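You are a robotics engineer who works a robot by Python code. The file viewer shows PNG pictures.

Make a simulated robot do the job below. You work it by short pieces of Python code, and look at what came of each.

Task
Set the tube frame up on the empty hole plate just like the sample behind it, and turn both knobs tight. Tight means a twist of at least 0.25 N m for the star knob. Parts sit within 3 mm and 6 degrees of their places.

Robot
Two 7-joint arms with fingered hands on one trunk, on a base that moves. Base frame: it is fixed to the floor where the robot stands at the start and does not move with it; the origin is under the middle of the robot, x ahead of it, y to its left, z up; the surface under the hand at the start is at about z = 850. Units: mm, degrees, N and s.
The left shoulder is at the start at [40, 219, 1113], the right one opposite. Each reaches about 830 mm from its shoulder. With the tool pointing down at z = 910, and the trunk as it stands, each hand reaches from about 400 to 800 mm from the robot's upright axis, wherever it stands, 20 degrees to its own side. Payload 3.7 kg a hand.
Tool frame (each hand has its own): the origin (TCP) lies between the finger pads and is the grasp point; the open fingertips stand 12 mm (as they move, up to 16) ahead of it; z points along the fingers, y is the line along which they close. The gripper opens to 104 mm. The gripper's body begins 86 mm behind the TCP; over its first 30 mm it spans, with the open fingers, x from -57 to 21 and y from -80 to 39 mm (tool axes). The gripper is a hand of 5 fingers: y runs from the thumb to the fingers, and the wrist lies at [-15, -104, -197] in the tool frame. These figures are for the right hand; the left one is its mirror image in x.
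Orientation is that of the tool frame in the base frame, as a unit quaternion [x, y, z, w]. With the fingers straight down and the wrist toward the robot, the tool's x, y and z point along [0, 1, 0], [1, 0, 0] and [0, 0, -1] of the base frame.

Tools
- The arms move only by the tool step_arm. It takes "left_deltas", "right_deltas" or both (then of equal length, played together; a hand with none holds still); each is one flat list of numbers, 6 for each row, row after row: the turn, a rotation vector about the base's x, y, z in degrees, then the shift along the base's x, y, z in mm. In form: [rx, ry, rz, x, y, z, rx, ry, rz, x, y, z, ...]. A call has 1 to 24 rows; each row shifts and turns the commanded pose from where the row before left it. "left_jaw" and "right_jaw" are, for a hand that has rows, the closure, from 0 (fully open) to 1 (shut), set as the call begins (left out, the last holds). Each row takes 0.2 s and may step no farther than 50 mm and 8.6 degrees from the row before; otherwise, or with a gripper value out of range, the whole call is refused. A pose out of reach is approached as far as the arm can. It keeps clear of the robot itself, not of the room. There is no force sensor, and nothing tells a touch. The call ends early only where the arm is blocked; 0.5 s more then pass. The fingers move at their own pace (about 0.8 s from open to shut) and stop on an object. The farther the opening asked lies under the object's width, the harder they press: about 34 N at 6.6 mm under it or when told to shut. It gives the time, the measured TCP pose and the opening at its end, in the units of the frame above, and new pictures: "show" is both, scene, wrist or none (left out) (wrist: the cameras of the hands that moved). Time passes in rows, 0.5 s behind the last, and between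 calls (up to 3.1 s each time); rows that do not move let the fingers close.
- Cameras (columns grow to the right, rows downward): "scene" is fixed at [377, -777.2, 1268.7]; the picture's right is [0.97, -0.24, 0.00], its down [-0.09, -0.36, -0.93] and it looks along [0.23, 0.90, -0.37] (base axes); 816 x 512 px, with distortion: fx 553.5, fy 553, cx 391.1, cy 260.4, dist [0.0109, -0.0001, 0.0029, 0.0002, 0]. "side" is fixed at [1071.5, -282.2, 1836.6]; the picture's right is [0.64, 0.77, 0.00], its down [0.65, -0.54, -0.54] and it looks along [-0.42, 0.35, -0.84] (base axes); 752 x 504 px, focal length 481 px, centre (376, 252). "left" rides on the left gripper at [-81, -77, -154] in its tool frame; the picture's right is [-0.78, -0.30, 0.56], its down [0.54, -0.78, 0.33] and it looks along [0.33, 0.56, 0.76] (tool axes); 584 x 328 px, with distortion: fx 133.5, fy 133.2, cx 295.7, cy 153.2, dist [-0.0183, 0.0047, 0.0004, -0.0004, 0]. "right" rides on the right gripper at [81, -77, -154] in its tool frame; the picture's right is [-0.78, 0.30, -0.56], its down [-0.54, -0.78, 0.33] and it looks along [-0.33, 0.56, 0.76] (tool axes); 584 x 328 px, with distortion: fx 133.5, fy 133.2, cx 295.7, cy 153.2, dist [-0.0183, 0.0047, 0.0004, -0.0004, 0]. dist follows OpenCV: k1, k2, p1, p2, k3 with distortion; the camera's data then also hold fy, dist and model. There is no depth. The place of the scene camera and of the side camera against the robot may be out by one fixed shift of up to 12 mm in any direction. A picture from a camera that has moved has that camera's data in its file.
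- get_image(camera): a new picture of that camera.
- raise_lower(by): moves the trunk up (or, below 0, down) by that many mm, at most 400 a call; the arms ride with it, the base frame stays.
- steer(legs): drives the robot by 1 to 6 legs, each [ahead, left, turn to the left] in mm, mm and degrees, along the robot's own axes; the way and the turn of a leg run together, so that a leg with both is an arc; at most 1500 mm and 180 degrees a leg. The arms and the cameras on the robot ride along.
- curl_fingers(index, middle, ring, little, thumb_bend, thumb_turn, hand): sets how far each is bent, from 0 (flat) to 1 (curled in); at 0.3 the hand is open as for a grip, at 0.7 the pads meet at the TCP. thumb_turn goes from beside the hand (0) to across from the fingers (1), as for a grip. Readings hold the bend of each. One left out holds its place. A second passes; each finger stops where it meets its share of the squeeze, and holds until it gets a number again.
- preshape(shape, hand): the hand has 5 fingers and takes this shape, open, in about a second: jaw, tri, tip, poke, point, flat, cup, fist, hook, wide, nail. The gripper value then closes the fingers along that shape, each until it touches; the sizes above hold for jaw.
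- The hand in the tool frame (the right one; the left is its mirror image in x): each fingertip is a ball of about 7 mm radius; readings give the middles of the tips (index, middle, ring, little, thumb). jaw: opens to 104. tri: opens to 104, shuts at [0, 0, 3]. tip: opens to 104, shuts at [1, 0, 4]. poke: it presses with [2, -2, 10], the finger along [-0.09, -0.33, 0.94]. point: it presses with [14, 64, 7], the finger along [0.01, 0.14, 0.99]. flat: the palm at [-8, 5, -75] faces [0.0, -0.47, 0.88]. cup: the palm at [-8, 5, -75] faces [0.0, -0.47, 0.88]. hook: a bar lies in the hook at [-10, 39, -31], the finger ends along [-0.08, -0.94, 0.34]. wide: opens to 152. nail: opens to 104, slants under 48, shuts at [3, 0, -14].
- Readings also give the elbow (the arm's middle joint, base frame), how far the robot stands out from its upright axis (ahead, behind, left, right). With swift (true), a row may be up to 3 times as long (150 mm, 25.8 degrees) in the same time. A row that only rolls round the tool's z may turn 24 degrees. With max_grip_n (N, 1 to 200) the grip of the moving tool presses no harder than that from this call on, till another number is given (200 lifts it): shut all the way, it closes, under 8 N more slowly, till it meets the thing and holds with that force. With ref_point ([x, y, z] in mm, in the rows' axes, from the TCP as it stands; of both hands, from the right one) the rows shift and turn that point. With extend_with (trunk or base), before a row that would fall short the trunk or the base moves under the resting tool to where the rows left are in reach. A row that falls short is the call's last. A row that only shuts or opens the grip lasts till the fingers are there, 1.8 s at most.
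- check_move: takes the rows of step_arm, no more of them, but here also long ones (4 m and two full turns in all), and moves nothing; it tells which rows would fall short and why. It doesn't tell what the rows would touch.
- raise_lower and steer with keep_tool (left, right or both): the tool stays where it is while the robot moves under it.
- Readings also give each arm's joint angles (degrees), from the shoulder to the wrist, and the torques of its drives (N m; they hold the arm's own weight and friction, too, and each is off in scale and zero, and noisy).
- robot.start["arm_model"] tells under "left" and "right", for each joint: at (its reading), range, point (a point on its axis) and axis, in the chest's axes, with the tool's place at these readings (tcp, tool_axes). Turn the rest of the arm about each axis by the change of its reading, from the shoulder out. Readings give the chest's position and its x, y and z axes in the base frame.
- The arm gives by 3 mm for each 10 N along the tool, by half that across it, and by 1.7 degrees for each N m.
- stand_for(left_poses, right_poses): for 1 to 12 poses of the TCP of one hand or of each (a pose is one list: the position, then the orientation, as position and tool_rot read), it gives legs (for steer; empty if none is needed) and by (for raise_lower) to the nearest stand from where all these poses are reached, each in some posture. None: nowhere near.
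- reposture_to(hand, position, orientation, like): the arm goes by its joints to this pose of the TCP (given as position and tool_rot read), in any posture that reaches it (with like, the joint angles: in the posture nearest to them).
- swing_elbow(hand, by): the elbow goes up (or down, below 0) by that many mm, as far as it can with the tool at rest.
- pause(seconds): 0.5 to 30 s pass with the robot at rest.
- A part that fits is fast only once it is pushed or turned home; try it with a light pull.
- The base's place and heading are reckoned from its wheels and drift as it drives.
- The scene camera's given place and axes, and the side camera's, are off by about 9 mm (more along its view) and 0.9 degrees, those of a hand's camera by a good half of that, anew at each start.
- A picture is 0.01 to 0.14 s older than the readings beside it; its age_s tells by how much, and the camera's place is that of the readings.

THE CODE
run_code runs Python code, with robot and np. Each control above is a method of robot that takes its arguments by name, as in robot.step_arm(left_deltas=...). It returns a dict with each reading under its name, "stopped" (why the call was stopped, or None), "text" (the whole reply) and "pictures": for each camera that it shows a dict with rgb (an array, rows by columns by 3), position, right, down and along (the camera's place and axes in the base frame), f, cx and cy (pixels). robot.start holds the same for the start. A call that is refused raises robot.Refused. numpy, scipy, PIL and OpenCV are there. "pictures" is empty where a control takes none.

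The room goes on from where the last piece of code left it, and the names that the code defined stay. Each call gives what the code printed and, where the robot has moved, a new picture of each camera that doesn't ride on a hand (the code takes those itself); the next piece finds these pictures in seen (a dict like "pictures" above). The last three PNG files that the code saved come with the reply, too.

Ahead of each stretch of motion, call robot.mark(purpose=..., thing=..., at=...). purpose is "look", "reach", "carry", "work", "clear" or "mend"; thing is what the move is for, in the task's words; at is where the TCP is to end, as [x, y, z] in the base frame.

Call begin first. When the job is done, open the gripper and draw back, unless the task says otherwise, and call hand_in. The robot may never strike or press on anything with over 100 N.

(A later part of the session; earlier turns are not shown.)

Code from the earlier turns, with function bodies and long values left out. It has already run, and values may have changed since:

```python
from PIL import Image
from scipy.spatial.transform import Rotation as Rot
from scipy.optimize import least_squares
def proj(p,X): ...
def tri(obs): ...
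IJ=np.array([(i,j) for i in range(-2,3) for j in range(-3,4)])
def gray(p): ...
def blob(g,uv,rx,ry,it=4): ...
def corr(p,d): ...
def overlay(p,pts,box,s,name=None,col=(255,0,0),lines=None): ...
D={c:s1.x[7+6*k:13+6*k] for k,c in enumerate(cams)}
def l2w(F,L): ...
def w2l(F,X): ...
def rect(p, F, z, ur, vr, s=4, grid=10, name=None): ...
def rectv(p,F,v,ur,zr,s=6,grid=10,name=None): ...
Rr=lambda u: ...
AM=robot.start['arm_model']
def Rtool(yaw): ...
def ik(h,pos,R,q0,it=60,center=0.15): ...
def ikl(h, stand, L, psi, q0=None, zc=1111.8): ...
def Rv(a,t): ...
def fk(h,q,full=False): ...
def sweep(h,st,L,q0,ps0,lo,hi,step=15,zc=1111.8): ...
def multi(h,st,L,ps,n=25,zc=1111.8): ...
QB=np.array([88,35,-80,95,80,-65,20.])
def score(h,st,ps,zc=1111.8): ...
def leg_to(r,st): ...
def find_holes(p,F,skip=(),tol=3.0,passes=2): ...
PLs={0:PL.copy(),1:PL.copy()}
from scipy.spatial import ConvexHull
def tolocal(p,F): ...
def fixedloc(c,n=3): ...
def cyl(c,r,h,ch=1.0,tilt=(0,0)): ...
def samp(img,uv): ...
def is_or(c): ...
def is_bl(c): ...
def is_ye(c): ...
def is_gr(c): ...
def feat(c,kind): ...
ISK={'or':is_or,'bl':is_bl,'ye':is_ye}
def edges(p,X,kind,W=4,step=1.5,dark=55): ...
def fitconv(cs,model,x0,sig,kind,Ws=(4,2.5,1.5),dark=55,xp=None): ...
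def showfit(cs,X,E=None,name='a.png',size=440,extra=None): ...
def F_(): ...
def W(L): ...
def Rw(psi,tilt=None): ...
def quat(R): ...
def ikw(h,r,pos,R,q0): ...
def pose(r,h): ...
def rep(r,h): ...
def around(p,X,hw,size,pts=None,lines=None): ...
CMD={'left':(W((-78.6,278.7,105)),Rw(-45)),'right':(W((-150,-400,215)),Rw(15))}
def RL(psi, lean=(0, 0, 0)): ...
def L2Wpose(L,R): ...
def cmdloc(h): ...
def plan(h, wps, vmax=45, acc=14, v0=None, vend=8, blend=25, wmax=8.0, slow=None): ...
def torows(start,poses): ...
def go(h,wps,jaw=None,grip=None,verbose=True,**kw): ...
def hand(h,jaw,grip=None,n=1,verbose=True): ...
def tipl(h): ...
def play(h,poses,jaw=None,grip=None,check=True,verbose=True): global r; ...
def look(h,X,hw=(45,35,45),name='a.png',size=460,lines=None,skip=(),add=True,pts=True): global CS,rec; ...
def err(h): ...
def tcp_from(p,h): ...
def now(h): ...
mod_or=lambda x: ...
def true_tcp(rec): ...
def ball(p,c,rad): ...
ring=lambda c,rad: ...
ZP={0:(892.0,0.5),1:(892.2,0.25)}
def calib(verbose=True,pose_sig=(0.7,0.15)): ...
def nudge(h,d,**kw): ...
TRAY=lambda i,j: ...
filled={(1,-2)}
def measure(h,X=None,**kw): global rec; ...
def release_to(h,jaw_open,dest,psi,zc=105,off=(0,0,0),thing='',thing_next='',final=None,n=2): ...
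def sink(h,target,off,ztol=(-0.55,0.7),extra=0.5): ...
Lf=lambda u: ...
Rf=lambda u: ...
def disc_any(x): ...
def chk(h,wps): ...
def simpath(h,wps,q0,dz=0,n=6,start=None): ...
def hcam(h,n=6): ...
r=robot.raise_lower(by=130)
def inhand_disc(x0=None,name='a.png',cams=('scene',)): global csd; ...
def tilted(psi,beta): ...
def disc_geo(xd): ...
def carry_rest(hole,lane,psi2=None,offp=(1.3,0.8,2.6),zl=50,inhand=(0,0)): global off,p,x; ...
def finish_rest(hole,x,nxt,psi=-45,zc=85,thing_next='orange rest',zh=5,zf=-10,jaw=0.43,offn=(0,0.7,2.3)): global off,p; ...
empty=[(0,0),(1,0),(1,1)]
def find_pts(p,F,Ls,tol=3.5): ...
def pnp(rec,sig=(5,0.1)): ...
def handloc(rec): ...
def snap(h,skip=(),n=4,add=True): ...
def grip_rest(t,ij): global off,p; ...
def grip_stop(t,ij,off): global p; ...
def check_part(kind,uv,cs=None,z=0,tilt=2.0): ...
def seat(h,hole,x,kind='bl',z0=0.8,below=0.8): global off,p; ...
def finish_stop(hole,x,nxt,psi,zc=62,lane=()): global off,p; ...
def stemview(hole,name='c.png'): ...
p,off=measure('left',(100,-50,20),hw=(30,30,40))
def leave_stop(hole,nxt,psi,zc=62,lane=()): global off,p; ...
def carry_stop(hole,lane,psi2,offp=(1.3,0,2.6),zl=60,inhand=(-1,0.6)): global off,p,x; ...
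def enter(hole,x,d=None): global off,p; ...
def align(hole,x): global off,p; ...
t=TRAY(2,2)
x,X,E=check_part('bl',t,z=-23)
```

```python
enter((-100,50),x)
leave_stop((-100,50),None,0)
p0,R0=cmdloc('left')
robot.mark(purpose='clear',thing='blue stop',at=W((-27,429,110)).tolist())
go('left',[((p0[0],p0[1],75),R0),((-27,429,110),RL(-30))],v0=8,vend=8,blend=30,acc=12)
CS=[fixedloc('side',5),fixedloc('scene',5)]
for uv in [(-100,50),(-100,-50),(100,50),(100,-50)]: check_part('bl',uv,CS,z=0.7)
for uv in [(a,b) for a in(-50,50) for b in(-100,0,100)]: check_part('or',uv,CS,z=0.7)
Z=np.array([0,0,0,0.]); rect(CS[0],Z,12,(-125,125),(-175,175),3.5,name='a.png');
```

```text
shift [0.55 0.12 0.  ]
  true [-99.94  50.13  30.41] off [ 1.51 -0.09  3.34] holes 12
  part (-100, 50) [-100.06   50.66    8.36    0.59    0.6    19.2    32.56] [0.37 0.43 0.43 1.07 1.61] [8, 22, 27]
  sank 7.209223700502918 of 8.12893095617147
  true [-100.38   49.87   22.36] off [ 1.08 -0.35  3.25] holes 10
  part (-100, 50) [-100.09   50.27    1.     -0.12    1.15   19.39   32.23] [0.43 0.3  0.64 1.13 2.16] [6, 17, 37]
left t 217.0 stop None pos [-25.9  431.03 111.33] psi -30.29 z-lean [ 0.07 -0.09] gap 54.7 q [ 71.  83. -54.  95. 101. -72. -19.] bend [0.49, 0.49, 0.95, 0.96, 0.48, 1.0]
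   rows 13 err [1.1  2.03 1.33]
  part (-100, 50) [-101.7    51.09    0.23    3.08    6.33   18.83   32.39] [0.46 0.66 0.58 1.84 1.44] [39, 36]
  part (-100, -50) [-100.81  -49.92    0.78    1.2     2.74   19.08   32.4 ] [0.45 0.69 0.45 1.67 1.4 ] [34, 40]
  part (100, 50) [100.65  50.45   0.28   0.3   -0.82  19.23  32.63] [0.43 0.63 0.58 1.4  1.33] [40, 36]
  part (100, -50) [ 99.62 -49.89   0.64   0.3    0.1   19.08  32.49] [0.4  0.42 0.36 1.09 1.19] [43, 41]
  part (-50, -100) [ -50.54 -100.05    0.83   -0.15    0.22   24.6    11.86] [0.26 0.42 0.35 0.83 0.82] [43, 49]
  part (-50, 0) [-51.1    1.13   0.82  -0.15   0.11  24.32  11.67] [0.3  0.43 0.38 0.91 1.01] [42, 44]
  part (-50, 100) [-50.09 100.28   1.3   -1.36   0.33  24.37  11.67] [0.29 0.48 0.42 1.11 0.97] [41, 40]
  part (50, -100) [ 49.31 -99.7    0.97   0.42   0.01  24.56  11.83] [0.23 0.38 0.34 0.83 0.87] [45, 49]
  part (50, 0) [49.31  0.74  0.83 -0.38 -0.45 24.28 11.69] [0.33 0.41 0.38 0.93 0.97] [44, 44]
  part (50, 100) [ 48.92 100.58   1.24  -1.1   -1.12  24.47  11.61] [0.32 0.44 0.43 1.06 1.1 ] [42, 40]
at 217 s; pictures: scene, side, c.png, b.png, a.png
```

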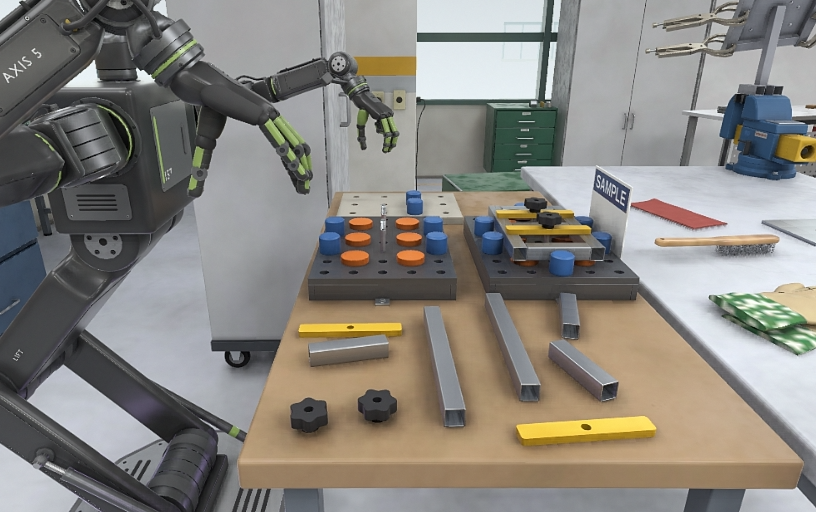

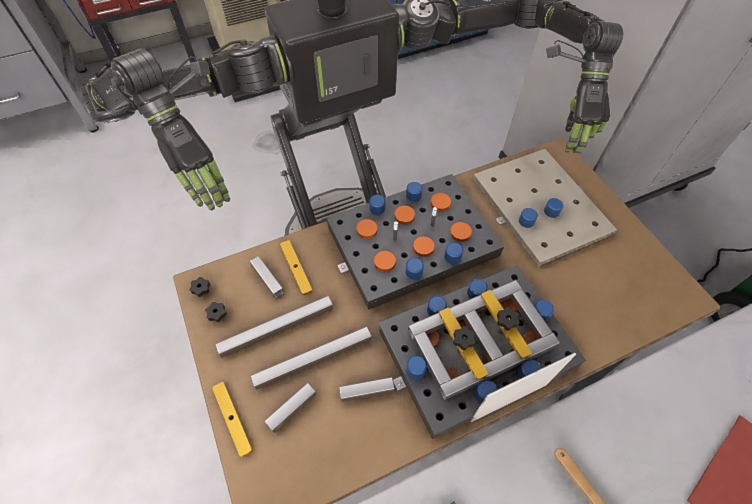

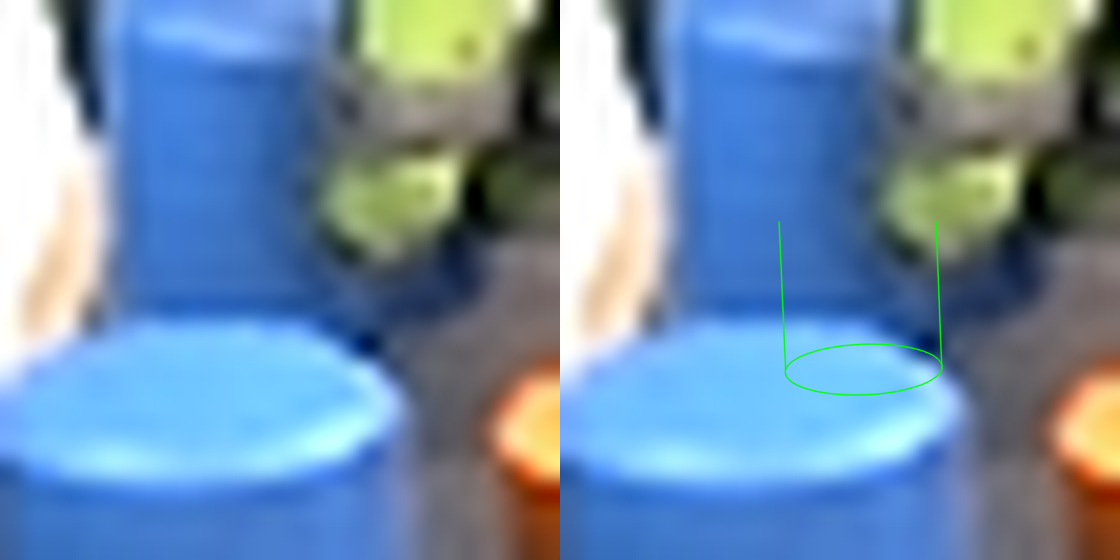

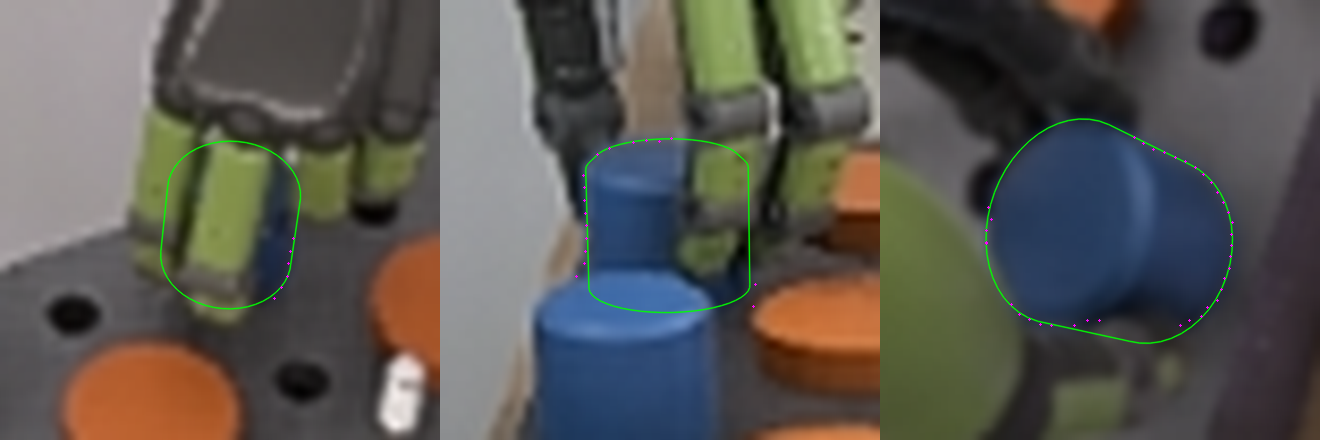

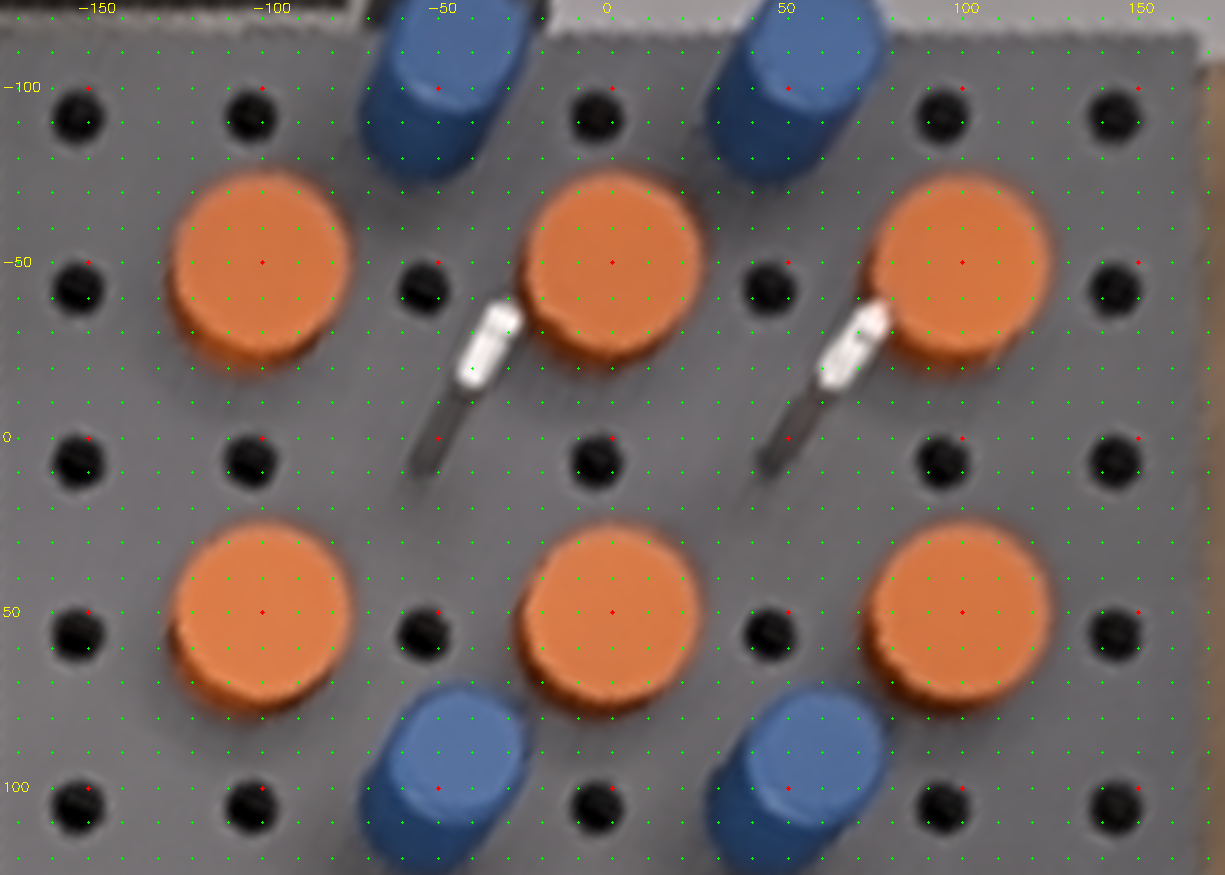

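```python
def box(c,ang,Lx,Wd,H,top_only=False,roll=0,pitch=0):
    pts=np.array([(a*Lx/2,b*Wd/2,z) for a in(-1,1) for b in(-1,1) for z in((0,) if top_only else (0,-H))],float)
    return Rot.from_euler('xyz',[roll,pitch,ang],degrees=True).apply(pts)+np.array(c)
def is_tube(c): return (c.mean(-1)>105)&(np.abs(c[...,0]-c[...,2])<22)
ISK['tu']=is_tube
_feat=feat
def feat(c,kind):
    if kind=='tu': return c[...,2]
    return _feat(c,kind)
loose={'L1':(84.5,-376,92,258),'L2':(184.5,-328,90.5,258),'A':(-42,-358,12.7,108),'B':(264,-404,109,108),'C':(294,-253,76.5,108)}
ims=[]
for k,(u,v,a,Ln) in loose.items():
    mod=lambda x:box((x[0],x[1],-15.3),x[2],x[3],x[4],25,True)
    xx,sd,E=fitconv(CS[:1],mod,[u,v,a,Ln,24.5],[5,5,5,5,2],'tu',dark=0); loose[k]=xx; print(k,xx,sd,len(E[0])); ims.append(showfit(CS[:1],mod(xx),E,None,350))
for k,(u,v,a) in {'s1':(-32,-288,1),'s2':(241,-515,5.7)}.items():
    mod=lambda x:box((x[0],x[1],x[5]),x[2],x[3],x[4],x[6])
    xx,sd,E=fitconv(CS,mod,[u,v,a,156,24,-28,12],[5,5,5,5,2,2,2],'ye',dark=0); loose[k]=xx; print(k,xx,sd,[len(e) for e in E]); ims.append(showfit(CS[:1],mod(xx),E[:1],None,350))
ims.append(showfit(CS[1:],mod(xx),E[1:],None,350))
Image.fromarray(np.vstack([np.hstack(ims[:4]),np.hstack(ims[4:])])).save('a.png')
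a=rect(CS[1],Z,-15.3,(-140,340),(-560,-180),2.2); b=rect(CS[0],Z,-17,(-120,40),(-550,-440),6.6)
Image.fromarray(np.hstack([a[:1056],b[:1056]])).save('b.png')
```

```text
L1 [  84.5 -376.    92.   258.    24.5] [0.13 0.3  0.46 0.63 1.99] 178
L2 [ 184.33 -328.16   90.5   258.34   24.36] [0.1  0.28 0.46 0.59 2.  ] 183
A [ -42.  -358.    12.7  108.    24.5] [0.9  0.3  1.08 1.79 1.95] 68
B [ 263.67 -403.78  109.    107.72   24.07] [3.11 1.09 3.5  1.53 0.25] 92
C [ 293.12 -253.18   76.66  107.7    24.52] [0.16 0.37 1.05 0.86 1.95] 82
s1 [ -46.68 -286.6     1.3   152.86   22.63  -31.64    9.41] [0.22 0.17 1.3  0.56 3.44 0.18 0.29] [88, 153]
s2 [ 231.54 -518.06    7.25  151.86   22.65  -30.71    9.77] [0.17 0.14 0.21 0.39 0.46 0.2  0.36] [115, 195]
at 217 s; pictures: a.png, b.png
```

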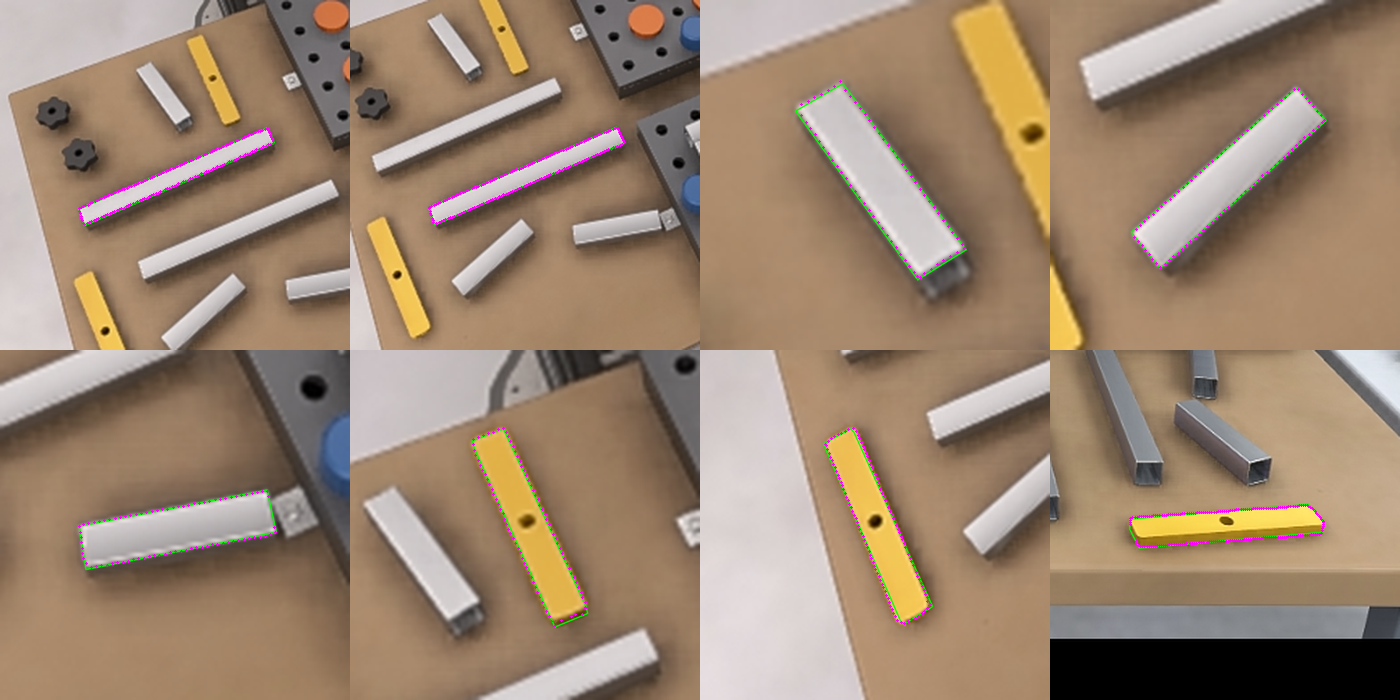

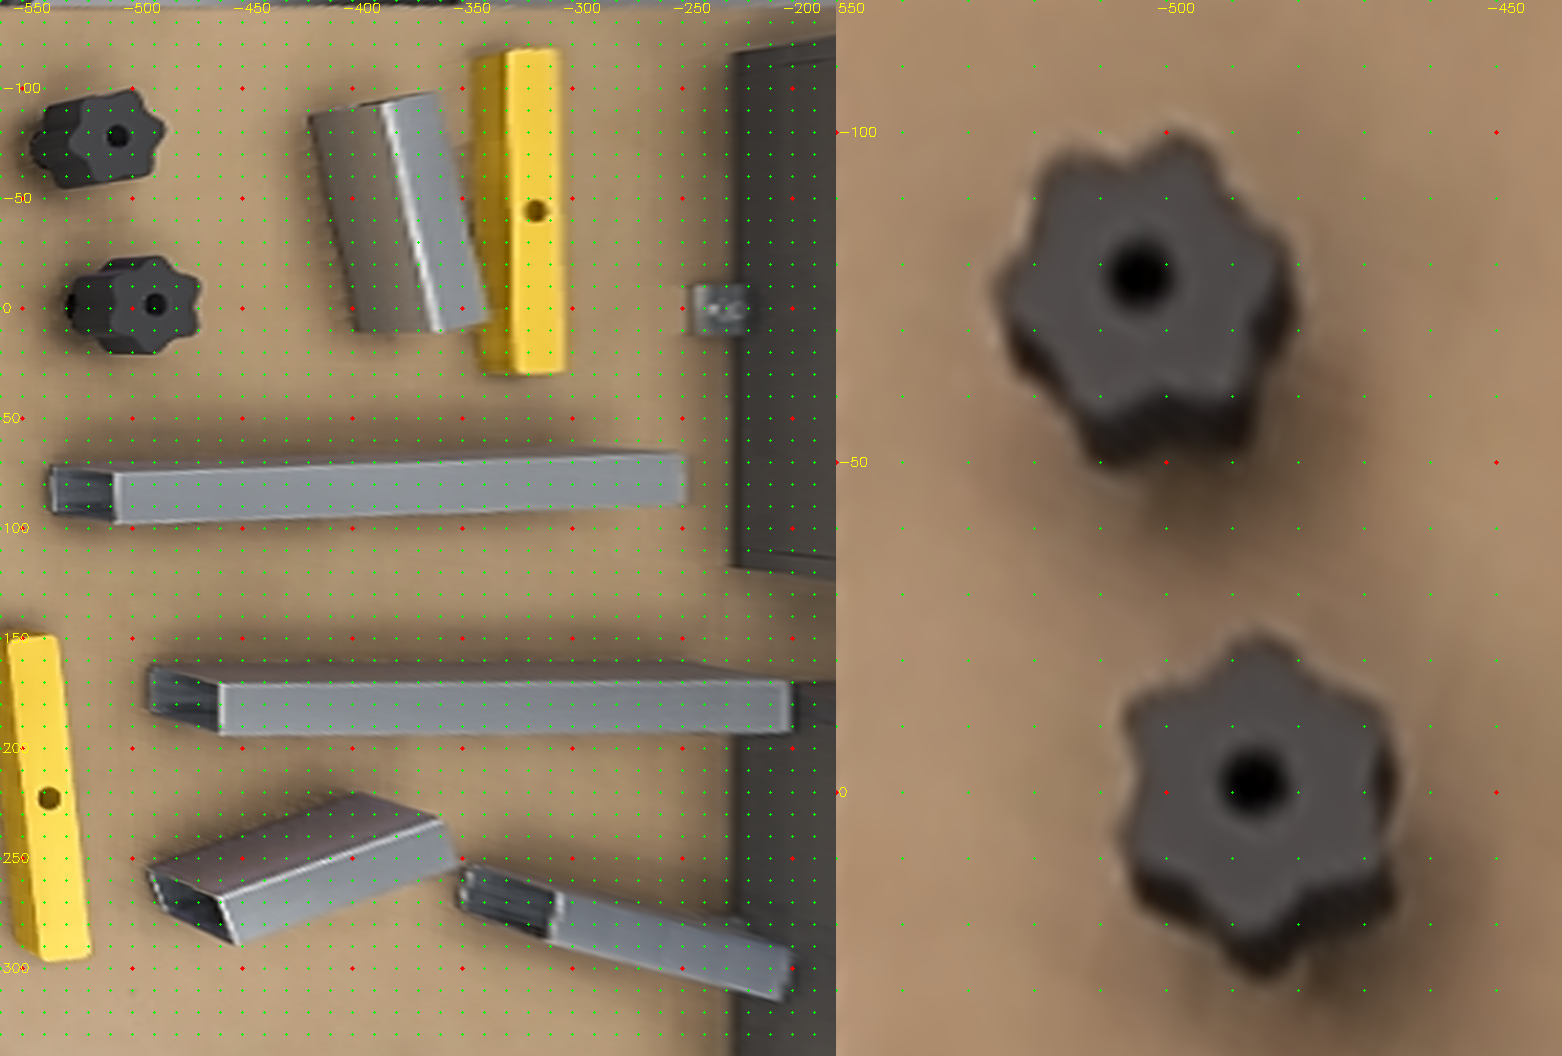

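```python
def sdist(uv,pts):
    eq=ConvexHull(uv).equations; return (pts@eq[:,:2].T+eq[:,2]).max(1)
def fitconv(cs,model,x0,sig,kind,Ws=(4,2.5,1.5),dark=55,xp=None):
    x=np.array(x0,float); xp=x.copy() if xp is None else xp
    kinds=kind if isinstance(kind,list) else [kind]*len(cs); mods=model if isinstance(model,list) else [model]*len(cs)
    for Wd in Ws:
        E=[edges(p,m(x),k,Wd,dark=dark) for p,k,m in zip(cs,kinds,mods)]
        def res(x):
            rr=[(x-xp)/np.array(sig)]
            for p,e,m in zip(cs,E,mods):
                if len(e): rr.append(sdist(proj(p,m(x)),e[:,:2])/0.5)
            return np.concatenate(rr)
        s=least_squares(res,x,loss='cauchy',f_scale=1.0); x=s.x
    sd=np.sqrt(np.diag(np.linalg.inv(s.jac.T@s.jac+1e-9*np.eye(len(x)))))
    return x,sd,E
ISK['ts']=lambda c:(c[...,0]-c[...,2]<16)
_feat0=_feat
def feat(c,kind):
    if kind=='tu': return c[...,2]
    if kind=='ts': return 200*(c[...,2]-c[...,0])/(c[...,2]+c[...,0]+20)
    return _feat0(c,kind)
ims=[]
for k in ['L1','L2','A','B','C']:
    m1=lambda x:box((x[0],x[1],x[5]),x[2],x[3],x[4],24,True); m2=lambda x:box((x[0],x[1],x[5]),x[2],x[3],x[4],x[6])
    xx,sd,E=fitconv(CS,[m1,m2],[*loose[k][:5],-16.5,24],[5,5,5,5,2,2,2],['tu','ts'],dark=0); loose[k]=xx; print(k,xx,sd,[len(e) for e in E]); ims.append(showfit(CS[1:],m2(xx),E[1:],None,350))
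for k in ('s1','s2'):
    def mod(x): 
        pts=np.array([(a*(x[3]/2-d1),b*(x[4]/2-d2),z) for a in(-1,1) for b in(-1,1) for d1,d2 in((0,3),(3,0)) for z in(0,-x[6])]); return Rot.from_euler('z',x[2],degrees=True).apply(pts)+[x[0],x[1],x[5]]
    xx,sd,E=fitconv(CS,mod,loose[k],[5,5,5,5,2,2,2],'ye',dark=0); loose[k]=xx; print(k,xx,sd,[len(e) for e in E]); ims.append(showfit(CS[1:],mod(xx),E[1:],None,350))
ims.append(ims[-1]*0)
Image.fromarray(np.vstack([np.hstack(ims[:4]),np.hstack(ims[4:])])).save('a.png')
gs,gc=gray(CS[0]),gray(CS[1])
for n,P_ in [('k1',(-78,-504,-17)),('k2',(-1.5,-487,-17)),('s1',(-46.5,-286.6,-31)),('s2',(231.5,-518,-31))]:
    a=blob(gs,proj(CS[0],P_)[0],4,4); b=blob(gc,proj(CS[1],P_)[0],6,4); print(n,tri([(CS[0],a),(CS[1],b)]))
for uv in [(-100,50),(-100,-50),(100,50),(100,-50)]: check_part('bl',uv,CS,z=0.7,tilt=0.5)
```

```text
L1 [  82.65 -375.1    91.88  258.57   24.18  -17.83   23.87] [0.07 0.56 0.05 1.08 0.16 0.2  0.71] [178, 162]
L2 [ 183.06 -327.94   90.31  258.86   24.33  -18.47   21.93] [0.07 0.28 0.05 0.57 0.16 0.18 0.42] [184, 103]
A [ -43.85 -358.11   13.12  107.59   23.56  -16.18   24.  ] [0.19 0.18 0.27 0.38 0.33 0.21 2.  ] [67, 56]
B [ 262.73 -403.55  109.53  108.35   23.78  -17.64   22.74] [0.1  0.23 0.15 0.42 0.23 0.16 0.27] [94, 130]
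C [ 291.95 -252.81   75.95  108.1    24.61  -19.33   21.  ] [0.15 0.34 0.19 0.71 0.22 0.45 0.67] [83, 55]
s1 [ -46.66 -286.58    1.35  152.96   24.08  -31.62    9.32] [0.21 0.15 0.14 0.43 0.3  0.16 0.25] [87, 152]
s2 [ 231.46 -518.02    5.92  152.86   23.62  -30.84    9.73] [0.17 0.09 0.07 0.34 0.2  0.13 0.21] [116, 193]
k1 (array([ -78.56, -504.02,  -17.34]), [[-0.0, -0.0], [0.1, 0.0]])
k2 (array([  -1.67, -486.71,  -17.36]), [[-0.0, -0.0], [0.1, 0.0]])
s1 (array([ -46.83, -286.66,  -32.98]), [[0.0, 0.2], [-0.3, -0.2]])
s2 (array([ 231.52, -517.63,  -31.39]), [[0.0, -0.1], [0.1, 0.1]])
  part (-100, 50) [-99.74  50.17   0.45   0.03   0.08  18.89  32.45] [0.32 0.47 0.53 0.49 0.5 ] [39, 36]
  part (-100, -50) [-100.1   -50.35    0.73    0.07    0.22   19.01   32.49] [0.28 0.49 0.38 0.5  0.6 ] [31, 41]
  part (100, 50) [100.47  50.36   0.32   0.17  -0.13  19.27  32.59] [0.27 0.46 0.55 0.57 0.52] [40, 37]
  part (100, -50) [ 99.64 -49.86   0.65   0.14  -0.11  19.4   32.15] [0.24 0.36 0.34 0.53 0.5 ] [43, 41]
at 217 s; pictures: a.png
```

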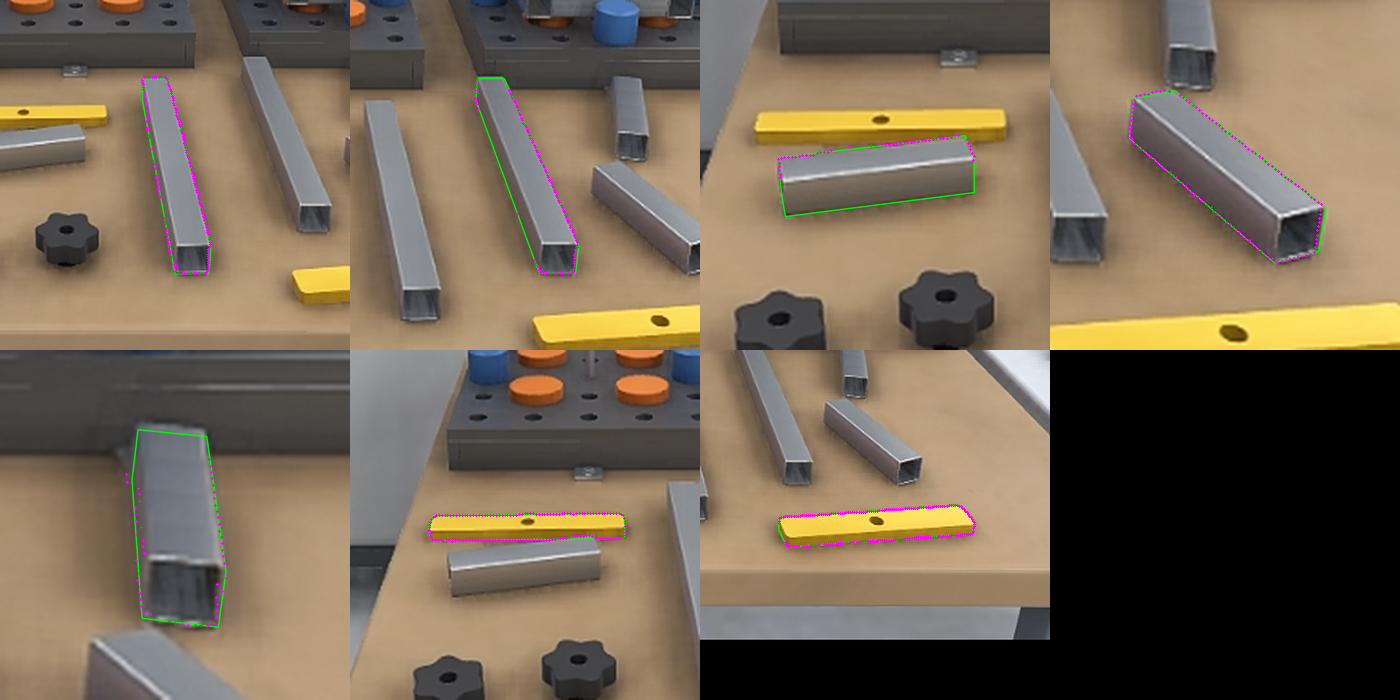

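```python
from PIL import Image
for c in ['scene','side']:
    p_=robot.get_image(camera=c)['pictures'][c]
    Image.fromarray(p_['rgb']).resize((p_['rgb'].shape[1]*2,p_['rgb'].shape[0]*2),Image.LANCZOS).save(c+'.png')
```

```text
at 217 s; pictures: scene.png, side.png
```

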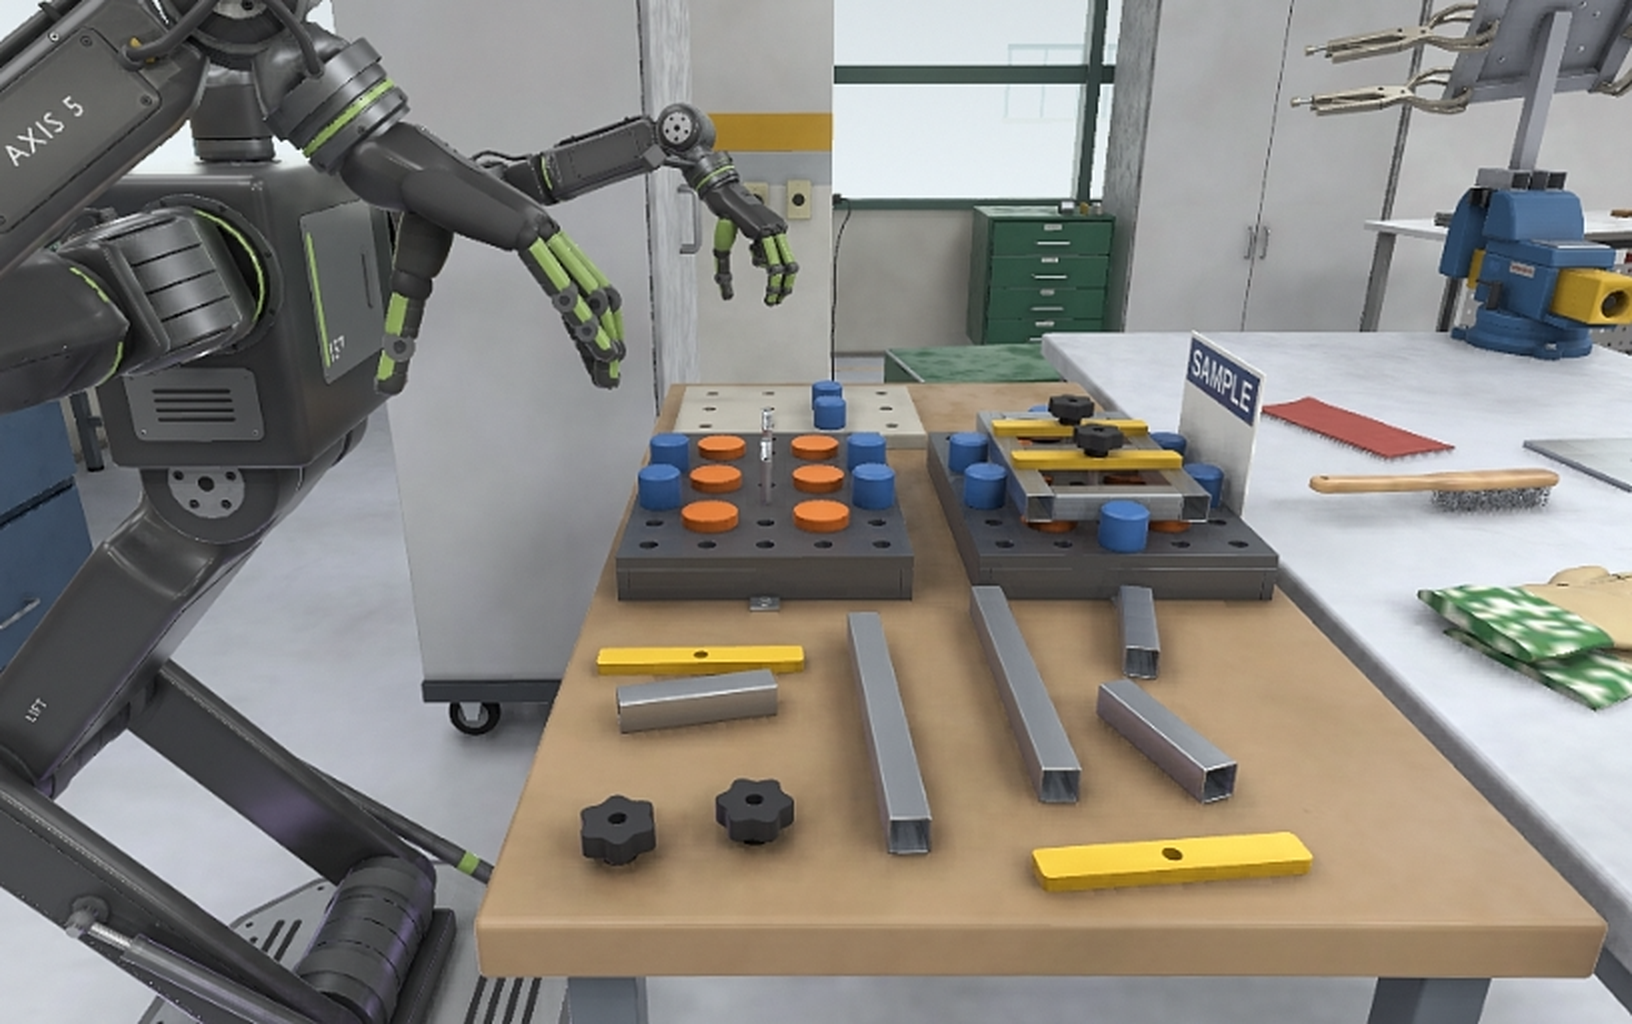

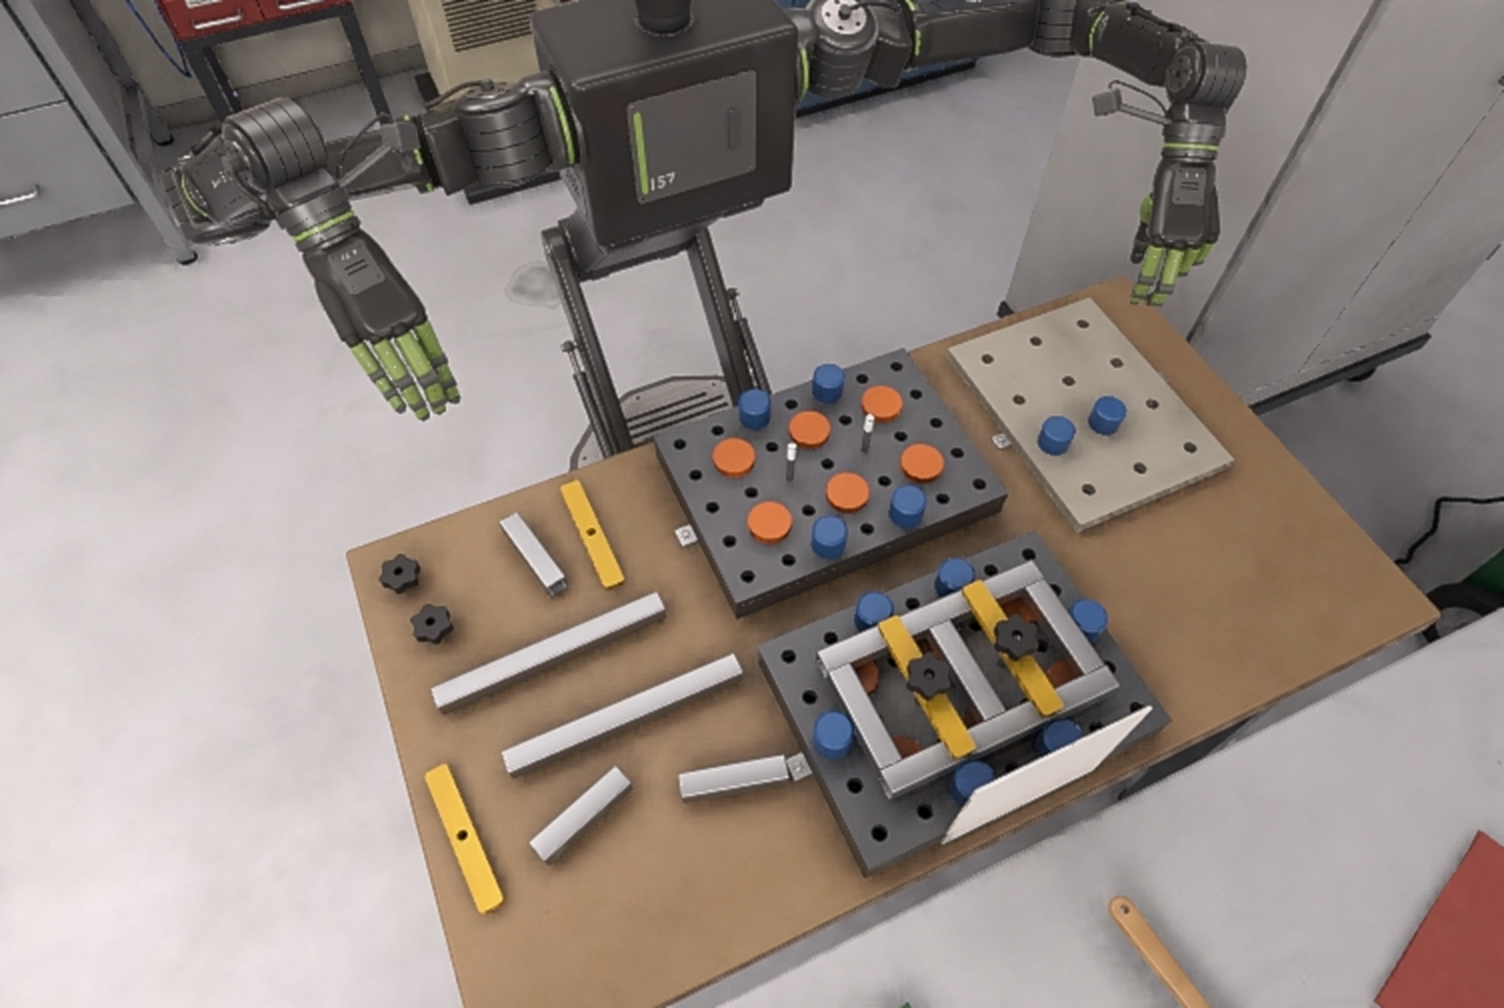

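```python
print(QB, AM['right']['range'])
psR=[((82.7,-375.1,-27),1.9),((183.1,-327.9,-27),0.3),((-43.9,-358.1,-27),103),((262.7,-403.6,-27),19.5),((292,-252.8,-27),-14),((-46.7,-286.6,-28),91),((231.5,-518,-28),96),((-78.6,-504,-25),30),((-1.7,-486.7,-25),30),
((67,0,25),0),((-67,0,25),0),((0,117,25),90),((0,0,25),90),((0,-117,25),90),((0,50,80),90),((0,-50,80),90),((0,50,60),0),((0,50,60),140),((0,-50,60),0),((0,-50,60),140)]
for st in [(-392,-210,15),(-392,-210,20),(-410,-210,15),(-392,-180,10),(-392,-250,15)]:
    print(st,score('right',st,psR))
```

```text
[ 88.  35. -80.  95.  80. -65.  20.] [[-66.0, 170.0], [-23.0, 147.0], [-147.0, 147.0], [2.0, 144.0], [-164.0, 164.0], [-115.0, 115.0], [-172.0, 172.0]]
(-392, -210, 15) [11, 34, 14, 57, 36, 9, 18, -47, 6, 21, 11, 16, 37, 30, 28, 40, 9, 15, 25, 30]
(-392, -210, 20) [7, 30, 11, 52, 35, 5, 20, -56, 4, 24, 15, 23, 43, 25, 35, 35, 14, 23, 24, 31]
(-410, -210, 15) [14, 39, 18, 59, 38, 13, 7, -18, 9, 21, 13, 15, 37, 33, 28, 44, 10, 14, 25, 28]
(-392, -180, 10) [14, 38, 19, 59, 39, 13, -11, 2, 12, 20, 11, 15, 36, 31, 27, 40, 9, 14, 26, 28]
(-392, -250, 15) [12, 36, 14, 56, 36, 10, 22, -113, 2, 14, 5, 7, 30, 35, 21, 39, 2, 5, 19, 28]
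at 217 s; pictures: none, as the robot has not moved
```

```python
for st in [(-392,-210,15),(-400,-195,12),(-405,-200,14),(-400,-205,12)]:
    print(st,score('right',st,psR))
    for k in [(-78.6,-504,-25),(-1.7,-486.7,-25),(0,50,60),(0,-50,60)]:
        print('   ',k,score('right',st,[(k,p_) for p_ in range(-90,211,20)]))
print(list(range(-90,211,20)))
```

```text
(-392, -210, 15) [11, 34, 14, 57, 36, 9, 18, -47, 6, 21, 11, 16, 37, 30, 28, 40, 9, 15, 25, 30]
    (-78.6, -504, -25) [-31, -83, -162, -223, -207, -133, -47, 4, 11, 16, 21, 24, 22, 12, 5, 1]
    (-1.7, -486.7, -25) [1, -2, -17, -50, -51, -10, 6, 13, 21, 28, 34, 26, 15, 8, 4, 3]
    (0, 50, 60) [-179, -161, -95, -24, 5, 13, 20, 25, 28, 28, 25, 19, 11, -61, -74, -146]
    (0, -50, 60) [-2, 5, 9, 15, 21, 27, 30, 30, 33, 39, 43, 35, 25, 15, 5, -7]
(-400, -195, 12) [15, 38, 19, 59, 39, 13, -4, 1, 10, 20, 12, 14, 36, 32, 27, 42, 9, 13, 25, 28]
    (-78.6, -504, -25) [-18, -56, -120, -163, -146, -81, 1, 8, 15, 21, 26, 29, 18, 9, 3, 1]
    (-1.7, -486.7, -25) [1, 2, 2, -11, -6, 4, 10, 18, 26, 33, 35, 22, 13, 7, 4, 3]
    (0, 50, 60) [-248, -164, -99, -27, 5, 13, 19, 25, 27, 27, 23, 17, 8, -101, -92, -158]
    (0, -50, 60) [1, 5, 9, 15, 22, 28, 31, 31, 35, 42, 41, 33, 23, 13, 4, -13]
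(-405, -200, 14) [14, 38, 18, 59, 38, 12, 5, -7, 10, 22, 13, 16, 38, 32, 28, 42, 10, 15, 25, 28]
    (-78.6, -504, -25) [-23, -59, -126, -171, -154, -88, -7, 7, 14, 20, 25, 28, 19, 10, 4, 1]
    (-1.7, -486.7, -25) [1, 1, 2, -16, -12, 3, 10, 17, 25, 33, 37, 23, 13, 7, 4, 2]
    (0, 50, 60) [-171, -155, -85, -12, 7, 14, 21, 26, 29, 29, 25, 19, 10, -87, -93, -151]
    (0, -50, 60) [1, 6, 10, 16, 23, 28, 31, 31, 35, 41, 43, 33, 23, 13, 4, -13]
(-400, -205, 12) [15, 39, 18, 58, 38, 13, 5, -16, 9, 18, 10, 12, 34, 33, 25, 43, 7, 11, 24, 28]
    (-78.6, -504, -25) [-13, -56, -120, -170, -160, -97, -16, 6, 13, 20, 25, 28, 18, 10, 4, 2]
    (-1.7, -486.7, -25) [2, 2, 2, -14, -13, 3, 9, 17, 25, 32, 36, 23, 14, 8, 5, 3]
    (0, 50, 60) [-271, -190, -123, -49, 3, 11, 18, 23, 26, 25, 22, 15, 5, -126, -119, -175]
    (0, -50, 60) [1, 3, 8, 13, 20, 28, 33, 33, 36, 43, 40, 33, 23, 13, 3, -19]
[-90, -70, -50, -30, -10, 10, 30, 50, 70, 90, 110, 130, 150, 170, 190, 210]
at 217 s; pictures: none, as the robot has not moved
```

```python
st2=(-392,-208,15)
leg=leg_to(r,st2); print(leg)
r1=r
robot.mark(purpose='reach',thing='long tube',at=W((183,-328,-25)).tolist())
r=robot.steer(legs=[leg]); print(r['text'])
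```

```text
[64.43312759117846, -212.73843289183682, 15.093872769441193]
time_s: 219.2
left_position: [646.0, 539.5, 1002.2]
left_tool_rot: [0.865, 0.502, 0.0, 0.001]
left_finger_gap: 54.7
left_shape: tri
left_bend: [0.49, 0.49, 0.95, 0.96, 0.48, 1.0]
left_fingertips: [[-8.2, 34.6, 3.8], [9.3, 34.9, 3.7], [25.5, -6.5, -55.9], [35.5, -8.8, -61.5], [-0.3, -35.7, 1.9]]
left_joint angles: [71.0, 83.1, -54.2, 95.0, 101.3, -72.0, -19.3]
left_joint torques: [8.64, 3.96, 7.53, 0.66, 0.26, 0.66, -0.09]
left_elbow: [282.3, 636.9, 1115.2]
right_position: [529.0, -290.4, 1104.5]
right_tool_rot: [0.605, 0.797, 0.0, 0.0]
right_finger_gap: 103.5
right_shape: jaw
right_bend: [0.3, 0.3, 0.3, 0.3, 0.3, 0.97]
right_fingertips: [[6.2, 57.6, 2.2], [-10.7, 58.7, 4.3], [-28.2, 59.9, -0.1], [-43.2, 58.0, -18.6], [0.6, -59.0, 1.8]]
right_joint angles: [108.6, 95.7, -67.0, 119.1, 102.3, -90.5, 12.2]
right_joint torques: [3.96, -3.58, 5.18, -2.19, -0.13, 0.86, 0.01]
right_elbow: [225.3, -430.4, 1122.3]
trunk travel left (down, up): [-357.0, 114.0]
robot x, y, heading: [195.2, 102.4, 0.7]
stands out: [524.0, 370.0, 589.0, 601.0]
chest position: [195.6, 102.3, 1119.5]
chest axes: [[0.9999, 0.0108, -0.0006], [-0.0108, 0.9999, 0.0007], [0.0006, -0.0007, 1.0]]
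at 219 s; pictures: scene, side
```

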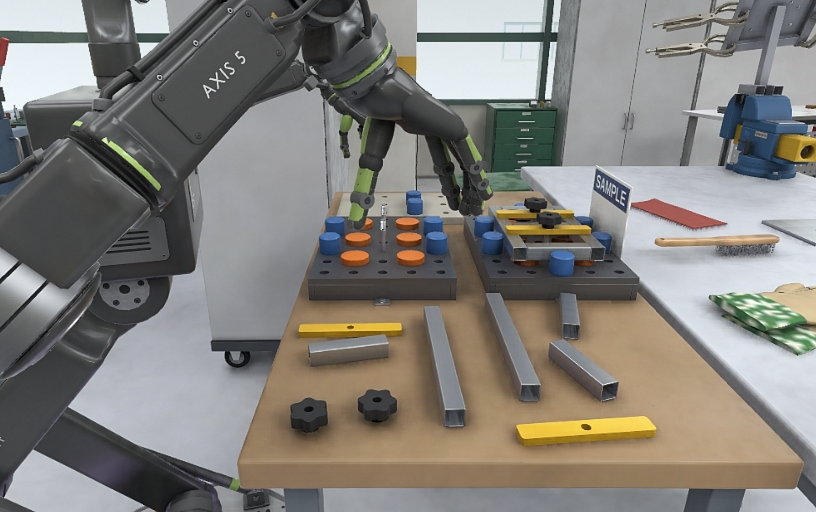

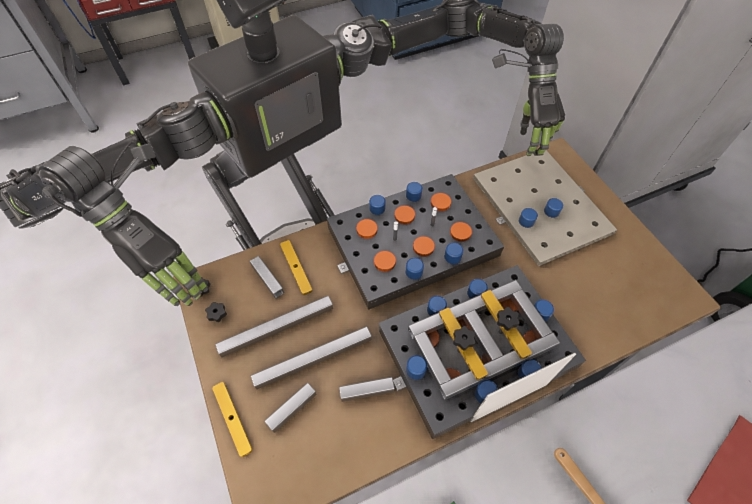

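```python
o1=np.array(r1['robot x, y, heading']); o2=np.array(r['robot x, y, heading'])
Rz=Rot.from_euler('z',o2[2]-o1[2],degrees=True).as_matrix()
for h in('left','right'):
    p_,R_=CMD[h]; pn=Rz@(p_-[o1[0],o1[1],0])+[o2[0],o2[1],0]; CMD[h]=(pn,Rz@R_)
    print(h,pn,np.array(r[h+'_position'])-pn,np.degrees(Rot.from_matrix(Rot.from_quat(r[h+'_tool_rot']).as_matrix()@CMD[h][1].T).as_rotvec()))
PLs[2]=PLs[1].copy(); ST=2; ZP[2]=(892.1,0.35)
print(filled,empty)
ims=[]
for h in('left','right'):
    rec=snap(h,skip=filled,add=False); print(h,len(rec['o']),len(rec.get('o2',[])))
    q=corr(rec['p'],D[h]); pts=proj(q,l2w(F_(),[(i*50,j*50,0) for i,j in IJ]))
    ims.append(overlay(q,pts,(0,0,584,328),2))
Image.fromarray(np.vstack(ims)).save('a.png')
```

```text
left [ 647.32  544.37 1002.07] [-1.32 -4.87  0.13] [-0.1  -0.06 -0.61]
right [ 537.05 -286.21 1105.33] [-8.05 -4.19 -0.83] [ 0.    0.   -0.26]
{(2, -1), (1, 2), (-1, -2), (2, 1), (-2, -1), (-2, 1), (1, -2), (-1, 0), (1, 0), (-1, 2)} [(0, 0), (1, 0), (1, 1), (1, 2), (0, 1), (0, 2), (3, 2), (3, 1), (3, 0), (2, 2)]
left 13 6
right 8 0
at 219 s; pictures: a.png
```

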